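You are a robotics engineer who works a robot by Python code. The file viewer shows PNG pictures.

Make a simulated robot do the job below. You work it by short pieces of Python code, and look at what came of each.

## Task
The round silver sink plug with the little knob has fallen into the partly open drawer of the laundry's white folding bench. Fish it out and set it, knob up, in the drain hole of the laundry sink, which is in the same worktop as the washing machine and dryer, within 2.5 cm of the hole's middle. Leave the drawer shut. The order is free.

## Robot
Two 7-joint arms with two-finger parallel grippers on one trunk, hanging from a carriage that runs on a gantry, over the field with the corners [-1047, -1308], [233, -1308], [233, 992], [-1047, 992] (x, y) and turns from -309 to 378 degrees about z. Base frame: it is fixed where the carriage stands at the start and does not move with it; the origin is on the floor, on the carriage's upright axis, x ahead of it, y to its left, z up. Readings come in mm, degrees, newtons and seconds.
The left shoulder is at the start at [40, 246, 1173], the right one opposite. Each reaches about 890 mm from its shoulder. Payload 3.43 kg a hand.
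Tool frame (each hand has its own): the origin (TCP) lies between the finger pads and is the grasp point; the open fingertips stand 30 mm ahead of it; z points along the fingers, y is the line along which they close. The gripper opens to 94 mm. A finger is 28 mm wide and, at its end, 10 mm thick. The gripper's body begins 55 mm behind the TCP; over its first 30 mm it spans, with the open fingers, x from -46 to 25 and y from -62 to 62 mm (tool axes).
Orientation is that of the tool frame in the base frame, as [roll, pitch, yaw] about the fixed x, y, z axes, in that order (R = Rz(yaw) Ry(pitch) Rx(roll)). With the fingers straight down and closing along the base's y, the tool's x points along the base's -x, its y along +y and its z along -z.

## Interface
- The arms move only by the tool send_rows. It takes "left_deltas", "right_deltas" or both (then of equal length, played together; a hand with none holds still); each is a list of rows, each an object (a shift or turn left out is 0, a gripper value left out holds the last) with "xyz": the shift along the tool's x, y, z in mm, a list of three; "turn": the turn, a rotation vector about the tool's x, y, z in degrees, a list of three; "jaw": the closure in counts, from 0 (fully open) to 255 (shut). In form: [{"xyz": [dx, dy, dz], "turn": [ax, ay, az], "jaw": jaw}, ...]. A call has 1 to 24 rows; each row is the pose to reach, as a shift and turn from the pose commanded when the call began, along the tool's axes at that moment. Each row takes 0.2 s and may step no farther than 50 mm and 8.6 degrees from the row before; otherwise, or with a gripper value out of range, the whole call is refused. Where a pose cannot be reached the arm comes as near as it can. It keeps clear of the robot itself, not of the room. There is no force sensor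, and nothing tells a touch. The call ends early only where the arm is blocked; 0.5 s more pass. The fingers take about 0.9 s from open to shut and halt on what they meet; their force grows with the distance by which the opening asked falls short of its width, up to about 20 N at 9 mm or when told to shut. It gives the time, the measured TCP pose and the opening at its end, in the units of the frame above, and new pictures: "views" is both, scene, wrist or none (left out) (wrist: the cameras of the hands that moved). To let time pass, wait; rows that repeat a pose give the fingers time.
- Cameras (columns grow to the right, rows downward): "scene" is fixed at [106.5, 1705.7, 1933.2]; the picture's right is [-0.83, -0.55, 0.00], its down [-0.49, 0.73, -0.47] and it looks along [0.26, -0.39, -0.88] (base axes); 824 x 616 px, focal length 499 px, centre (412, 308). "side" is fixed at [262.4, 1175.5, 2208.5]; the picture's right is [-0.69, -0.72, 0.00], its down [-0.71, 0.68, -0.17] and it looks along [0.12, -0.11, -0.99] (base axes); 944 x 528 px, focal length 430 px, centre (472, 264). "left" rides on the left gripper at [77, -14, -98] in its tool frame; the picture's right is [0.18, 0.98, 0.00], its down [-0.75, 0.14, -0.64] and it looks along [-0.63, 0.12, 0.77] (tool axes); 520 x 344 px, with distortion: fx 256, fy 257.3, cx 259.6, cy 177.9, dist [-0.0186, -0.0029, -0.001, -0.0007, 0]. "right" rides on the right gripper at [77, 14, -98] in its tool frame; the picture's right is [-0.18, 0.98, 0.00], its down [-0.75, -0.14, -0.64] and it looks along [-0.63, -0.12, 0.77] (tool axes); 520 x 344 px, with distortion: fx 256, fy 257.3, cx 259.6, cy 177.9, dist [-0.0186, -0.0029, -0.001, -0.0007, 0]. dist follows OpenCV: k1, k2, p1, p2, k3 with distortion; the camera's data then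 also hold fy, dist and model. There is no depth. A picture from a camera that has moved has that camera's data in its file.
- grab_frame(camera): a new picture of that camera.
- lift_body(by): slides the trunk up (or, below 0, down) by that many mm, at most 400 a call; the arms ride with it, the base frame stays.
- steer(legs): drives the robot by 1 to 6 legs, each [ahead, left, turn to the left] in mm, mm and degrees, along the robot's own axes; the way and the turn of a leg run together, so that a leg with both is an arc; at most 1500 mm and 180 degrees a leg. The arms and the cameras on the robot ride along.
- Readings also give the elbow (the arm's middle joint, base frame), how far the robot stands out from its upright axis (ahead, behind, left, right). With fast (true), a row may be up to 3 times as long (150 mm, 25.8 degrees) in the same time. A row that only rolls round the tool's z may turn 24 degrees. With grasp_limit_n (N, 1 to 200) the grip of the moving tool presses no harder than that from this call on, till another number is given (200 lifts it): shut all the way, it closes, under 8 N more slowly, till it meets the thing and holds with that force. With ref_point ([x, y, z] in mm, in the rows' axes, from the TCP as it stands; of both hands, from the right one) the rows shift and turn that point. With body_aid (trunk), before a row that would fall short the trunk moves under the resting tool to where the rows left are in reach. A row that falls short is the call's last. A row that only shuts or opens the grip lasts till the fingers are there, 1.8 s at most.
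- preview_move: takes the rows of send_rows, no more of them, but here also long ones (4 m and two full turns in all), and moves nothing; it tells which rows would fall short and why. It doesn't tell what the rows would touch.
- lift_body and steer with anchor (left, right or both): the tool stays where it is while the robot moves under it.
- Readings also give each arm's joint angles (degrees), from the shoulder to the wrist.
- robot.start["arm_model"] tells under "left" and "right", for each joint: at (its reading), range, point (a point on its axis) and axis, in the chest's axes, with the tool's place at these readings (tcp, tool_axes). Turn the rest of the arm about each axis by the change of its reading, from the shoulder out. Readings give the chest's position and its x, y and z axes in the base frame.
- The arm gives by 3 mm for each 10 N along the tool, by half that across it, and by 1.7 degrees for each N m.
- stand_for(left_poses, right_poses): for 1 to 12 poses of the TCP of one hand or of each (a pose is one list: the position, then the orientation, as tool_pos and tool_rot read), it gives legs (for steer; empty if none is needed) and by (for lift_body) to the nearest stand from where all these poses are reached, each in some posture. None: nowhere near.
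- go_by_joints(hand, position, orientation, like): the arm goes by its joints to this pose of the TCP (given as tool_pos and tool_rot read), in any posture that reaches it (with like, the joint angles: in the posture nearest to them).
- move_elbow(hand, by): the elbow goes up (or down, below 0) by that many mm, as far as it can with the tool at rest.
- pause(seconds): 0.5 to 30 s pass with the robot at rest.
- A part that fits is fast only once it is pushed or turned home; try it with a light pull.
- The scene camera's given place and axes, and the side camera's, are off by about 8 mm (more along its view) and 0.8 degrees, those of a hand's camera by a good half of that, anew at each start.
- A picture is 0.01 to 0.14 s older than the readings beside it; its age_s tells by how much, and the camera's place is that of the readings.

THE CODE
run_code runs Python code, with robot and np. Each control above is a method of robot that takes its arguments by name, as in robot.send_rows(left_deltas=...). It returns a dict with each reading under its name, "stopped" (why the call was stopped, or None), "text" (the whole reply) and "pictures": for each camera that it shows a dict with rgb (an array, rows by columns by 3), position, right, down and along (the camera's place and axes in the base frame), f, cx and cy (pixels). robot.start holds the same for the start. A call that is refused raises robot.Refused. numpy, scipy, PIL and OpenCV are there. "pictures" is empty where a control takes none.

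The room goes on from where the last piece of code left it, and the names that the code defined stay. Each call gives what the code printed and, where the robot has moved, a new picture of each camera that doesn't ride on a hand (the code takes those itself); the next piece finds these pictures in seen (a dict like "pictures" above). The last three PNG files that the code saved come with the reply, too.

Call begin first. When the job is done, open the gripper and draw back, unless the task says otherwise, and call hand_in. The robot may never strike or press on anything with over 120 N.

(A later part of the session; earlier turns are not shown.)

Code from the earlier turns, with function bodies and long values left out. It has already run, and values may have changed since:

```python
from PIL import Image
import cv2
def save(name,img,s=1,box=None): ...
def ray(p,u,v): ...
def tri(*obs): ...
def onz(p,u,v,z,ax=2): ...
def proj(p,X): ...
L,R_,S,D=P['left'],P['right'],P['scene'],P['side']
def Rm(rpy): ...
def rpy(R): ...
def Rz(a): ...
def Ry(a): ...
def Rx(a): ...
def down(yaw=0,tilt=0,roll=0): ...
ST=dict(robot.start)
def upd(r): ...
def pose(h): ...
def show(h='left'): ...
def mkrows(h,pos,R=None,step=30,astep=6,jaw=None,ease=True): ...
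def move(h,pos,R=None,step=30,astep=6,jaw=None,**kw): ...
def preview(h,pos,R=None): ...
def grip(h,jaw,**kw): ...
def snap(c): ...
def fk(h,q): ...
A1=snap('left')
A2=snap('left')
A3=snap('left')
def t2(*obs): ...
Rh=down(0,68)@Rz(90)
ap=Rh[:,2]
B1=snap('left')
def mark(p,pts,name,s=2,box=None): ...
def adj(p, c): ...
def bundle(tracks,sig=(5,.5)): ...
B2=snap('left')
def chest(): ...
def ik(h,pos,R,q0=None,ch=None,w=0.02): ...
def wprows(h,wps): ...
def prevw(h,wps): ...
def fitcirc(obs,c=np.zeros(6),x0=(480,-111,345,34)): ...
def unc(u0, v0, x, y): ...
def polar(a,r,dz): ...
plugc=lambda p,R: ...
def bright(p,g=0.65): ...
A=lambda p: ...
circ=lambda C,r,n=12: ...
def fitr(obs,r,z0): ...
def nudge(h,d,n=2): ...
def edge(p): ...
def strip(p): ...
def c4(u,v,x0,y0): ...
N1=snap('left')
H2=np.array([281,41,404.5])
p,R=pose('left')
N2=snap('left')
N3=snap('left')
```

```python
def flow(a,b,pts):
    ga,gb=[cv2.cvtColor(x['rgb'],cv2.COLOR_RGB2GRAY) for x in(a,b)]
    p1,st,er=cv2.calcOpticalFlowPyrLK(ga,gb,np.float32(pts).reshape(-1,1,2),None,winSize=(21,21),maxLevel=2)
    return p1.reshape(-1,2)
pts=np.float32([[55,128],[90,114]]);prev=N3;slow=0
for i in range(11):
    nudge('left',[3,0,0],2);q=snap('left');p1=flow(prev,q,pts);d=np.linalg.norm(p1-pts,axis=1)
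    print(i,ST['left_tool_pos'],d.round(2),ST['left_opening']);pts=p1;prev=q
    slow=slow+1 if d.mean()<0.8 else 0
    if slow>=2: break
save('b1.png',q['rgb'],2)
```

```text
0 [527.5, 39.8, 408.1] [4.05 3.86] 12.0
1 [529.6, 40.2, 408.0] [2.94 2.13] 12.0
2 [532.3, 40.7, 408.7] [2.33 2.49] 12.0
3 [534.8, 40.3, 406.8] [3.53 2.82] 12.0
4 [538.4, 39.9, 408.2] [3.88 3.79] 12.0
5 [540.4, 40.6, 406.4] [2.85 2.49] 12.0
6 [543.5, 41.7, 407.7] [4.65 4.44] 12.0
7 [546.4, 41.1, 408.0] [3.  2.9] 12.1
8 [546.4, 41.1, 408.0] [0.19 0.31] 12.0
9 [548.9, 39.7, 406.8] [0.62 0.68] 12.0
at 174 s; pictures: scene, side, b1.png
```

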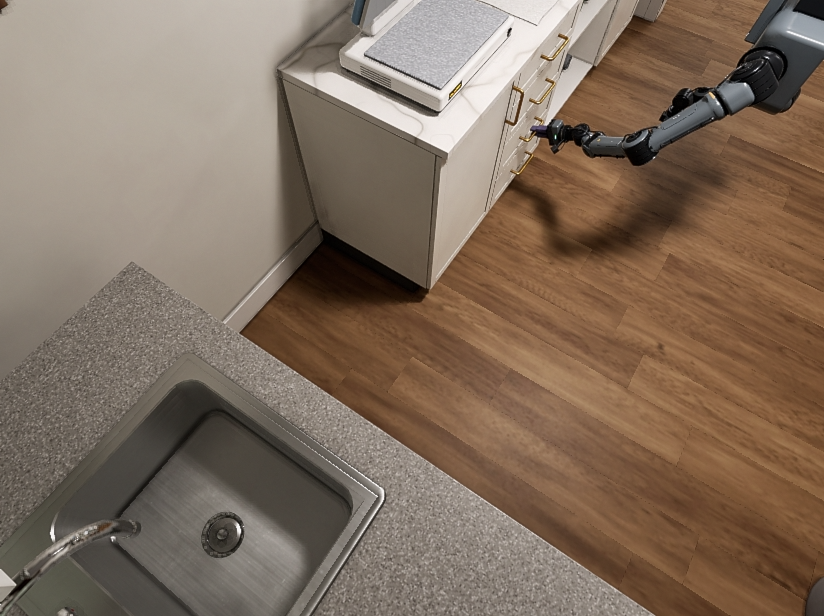

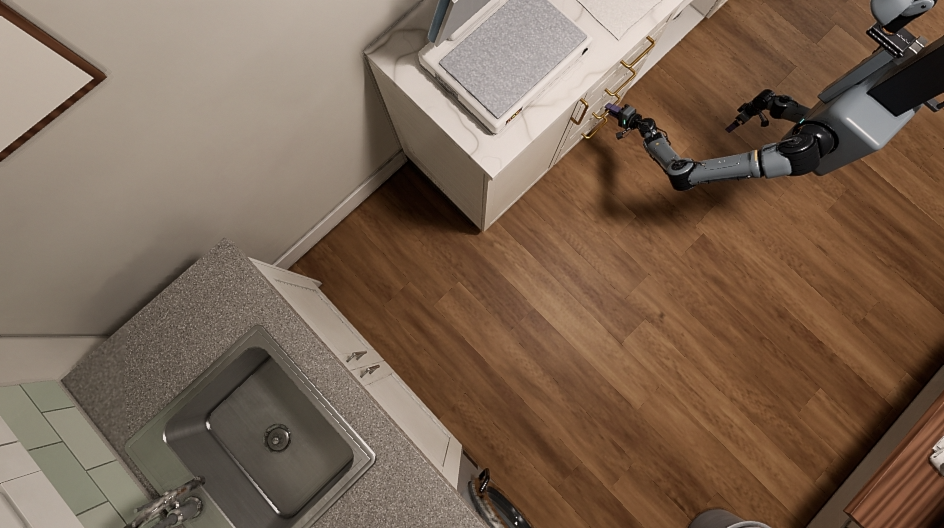

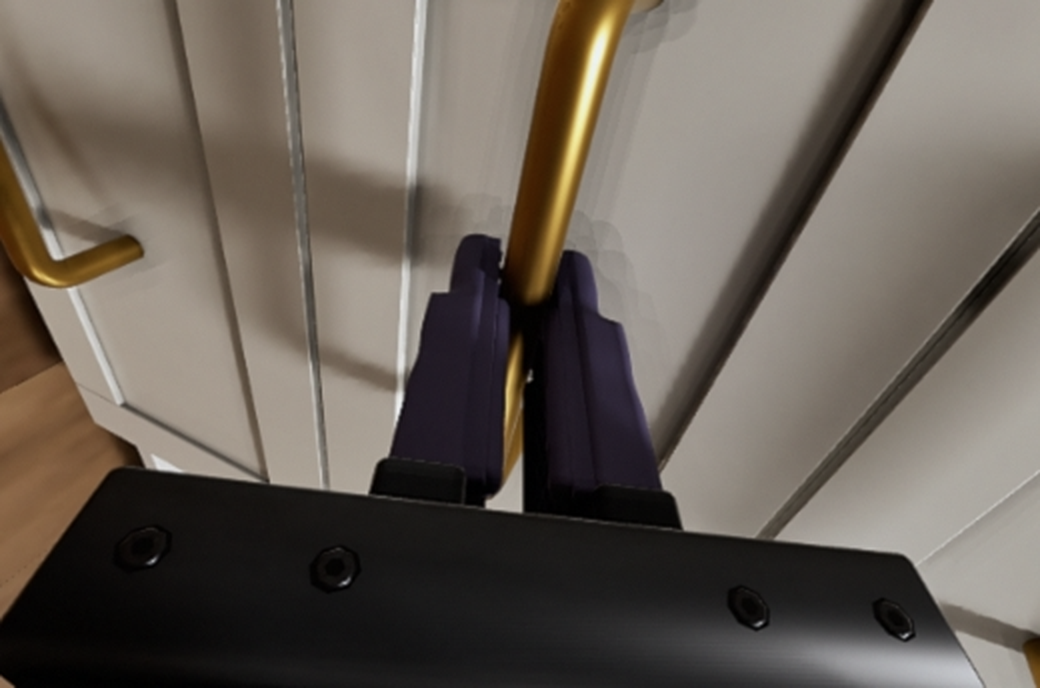

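```python
nudge('left',[-3,0,0],1)
grip('left',165)
p,R=pose('left')
move('left',p-70*ap,Rh,step=14)
O1=snap('left')
move('left',p-70*ap+[-70,0,50],Rh,step=25,jaw=0)
O2=snap('left')
upd(robot.pause(seconds=2))
upd(robot.steer(legs=[[-120,0,0]]));show();show('right')
save('a1.png',O1['rgb'],2)
Sf=snap('scene');Df=snap('side')
a=np.hstack([np.array(Image.fromarray(x['rgb']).crop((440,0,660,230)).resize((660,690),Image.LANCZOS)) for x in (S,Sf)])
Image.fromarray(a).save('a2.png')
a=np.hstack([np.array(Image.fromarray(x['rgb']).crop((173,485,273,585)).resize((500,500),Image.LANCZOS)) for x in (S,Sf)])
Image.fromarray(a).save('a3.png')
```

```text
opening 32.8
left at [487.4  42.4 433.4] err [-0.5  3.3  0.3] ang 0.2 open 32.8
left at [418.1  36.9 479.6] err [ 0.2 -2.2 -3.5] ang 0.4 open 93.6
left [292.5, 40.0, 479.4] [111.8, -0.1, 90.4] open 93.6 q [32.8, 47.8, -94.7, 103.0, 57.5, -42.0, -41.2] elb [-25.8, 292.6, 710.0] base [-206.1, -182.6, -0.9] chest [-210.2, -181.6, 921.3]
right [-13.5, -456.0, 243.0] [-180.0, -0.1, 179.3] open 94.0 q [-31.7, -1.7, 5.9, 96.3, -3.8, -64.6, -2.5] elb [-323.5, -419.3, 618.4] base [-206.1, -182.6, -0.9] chest [-210.2, -181.6, 921.3]
at 182 s; pictures: scene, side, a1.png, a2.png, a3.png
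```

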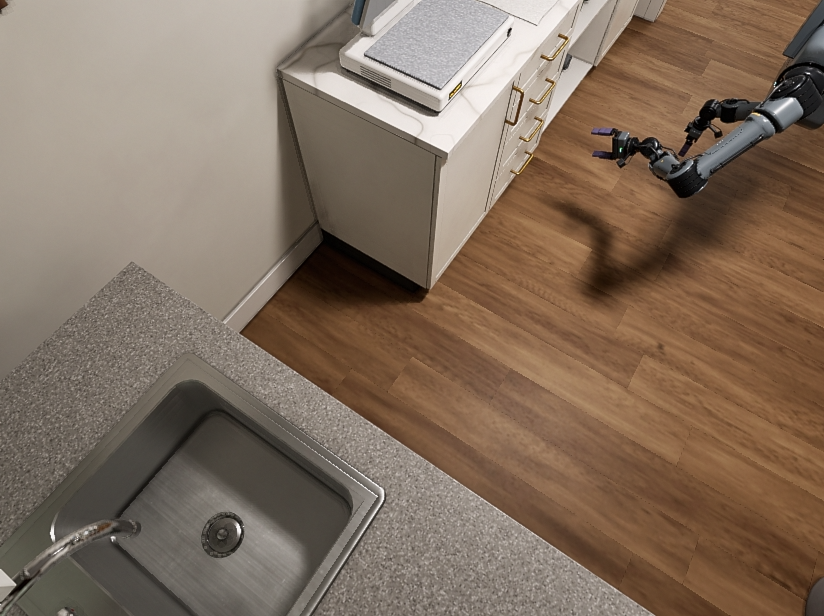

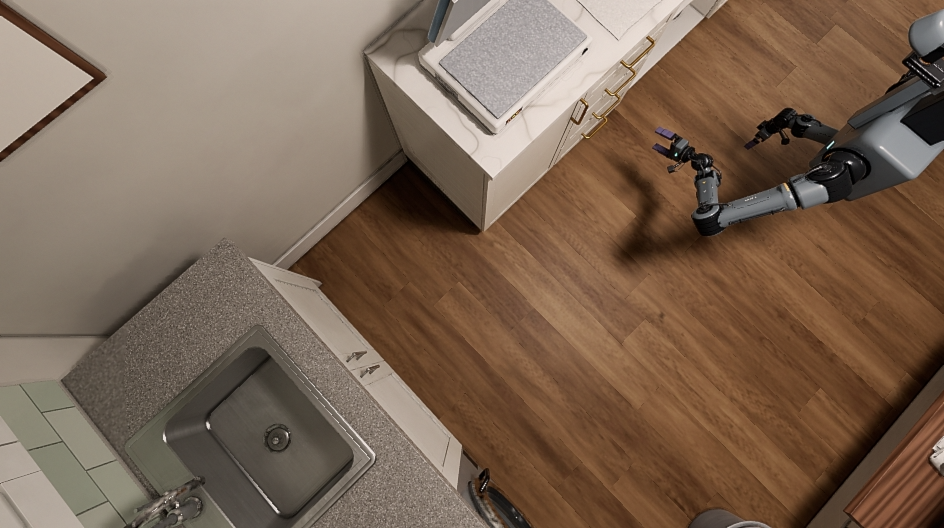

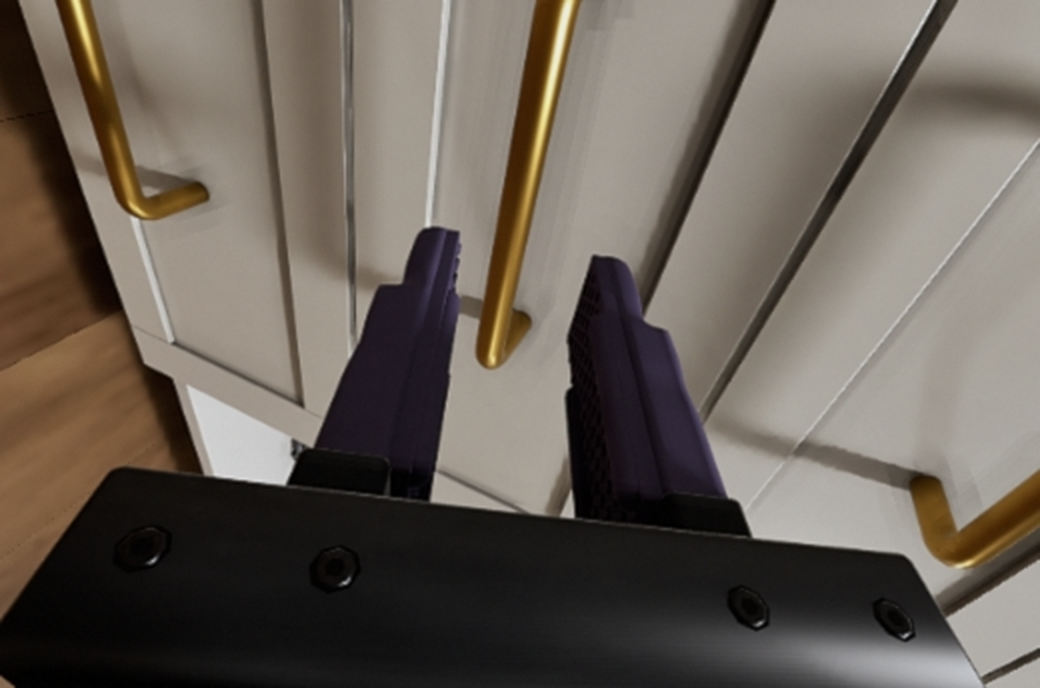

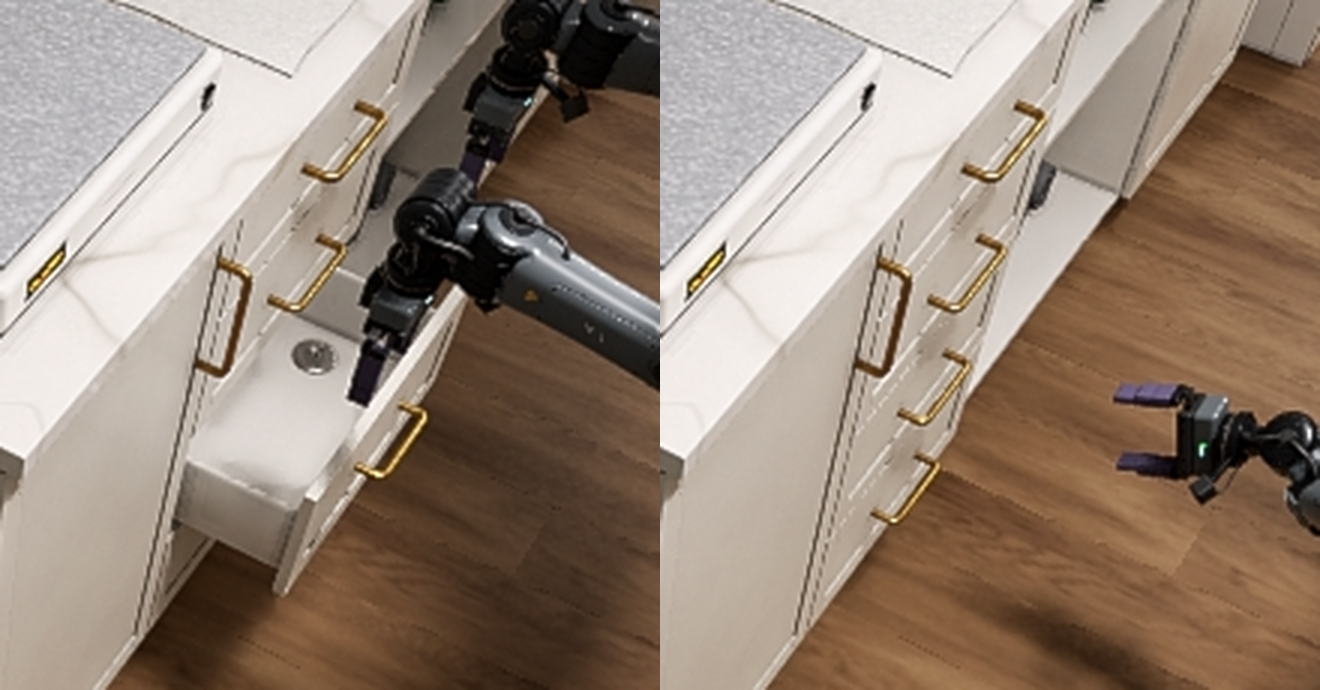

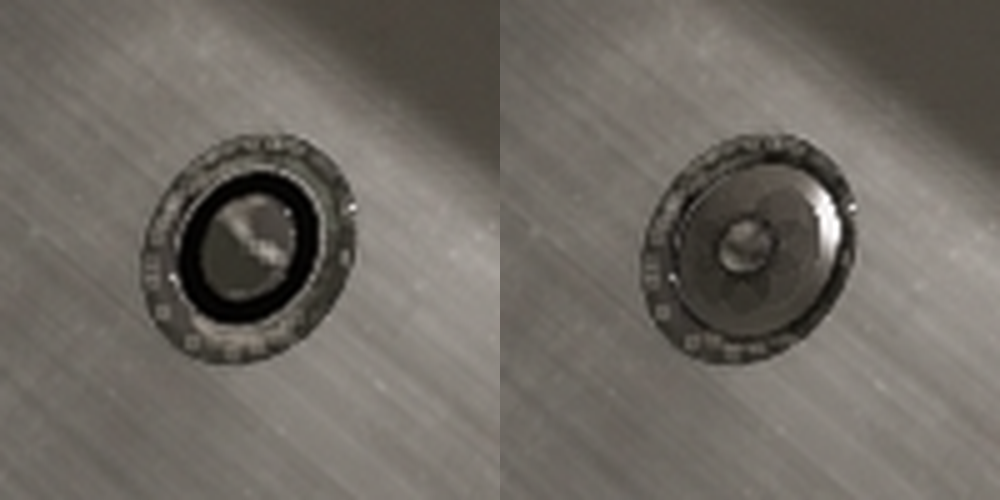

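Request:
hand_in()

```text
Handed in.
```

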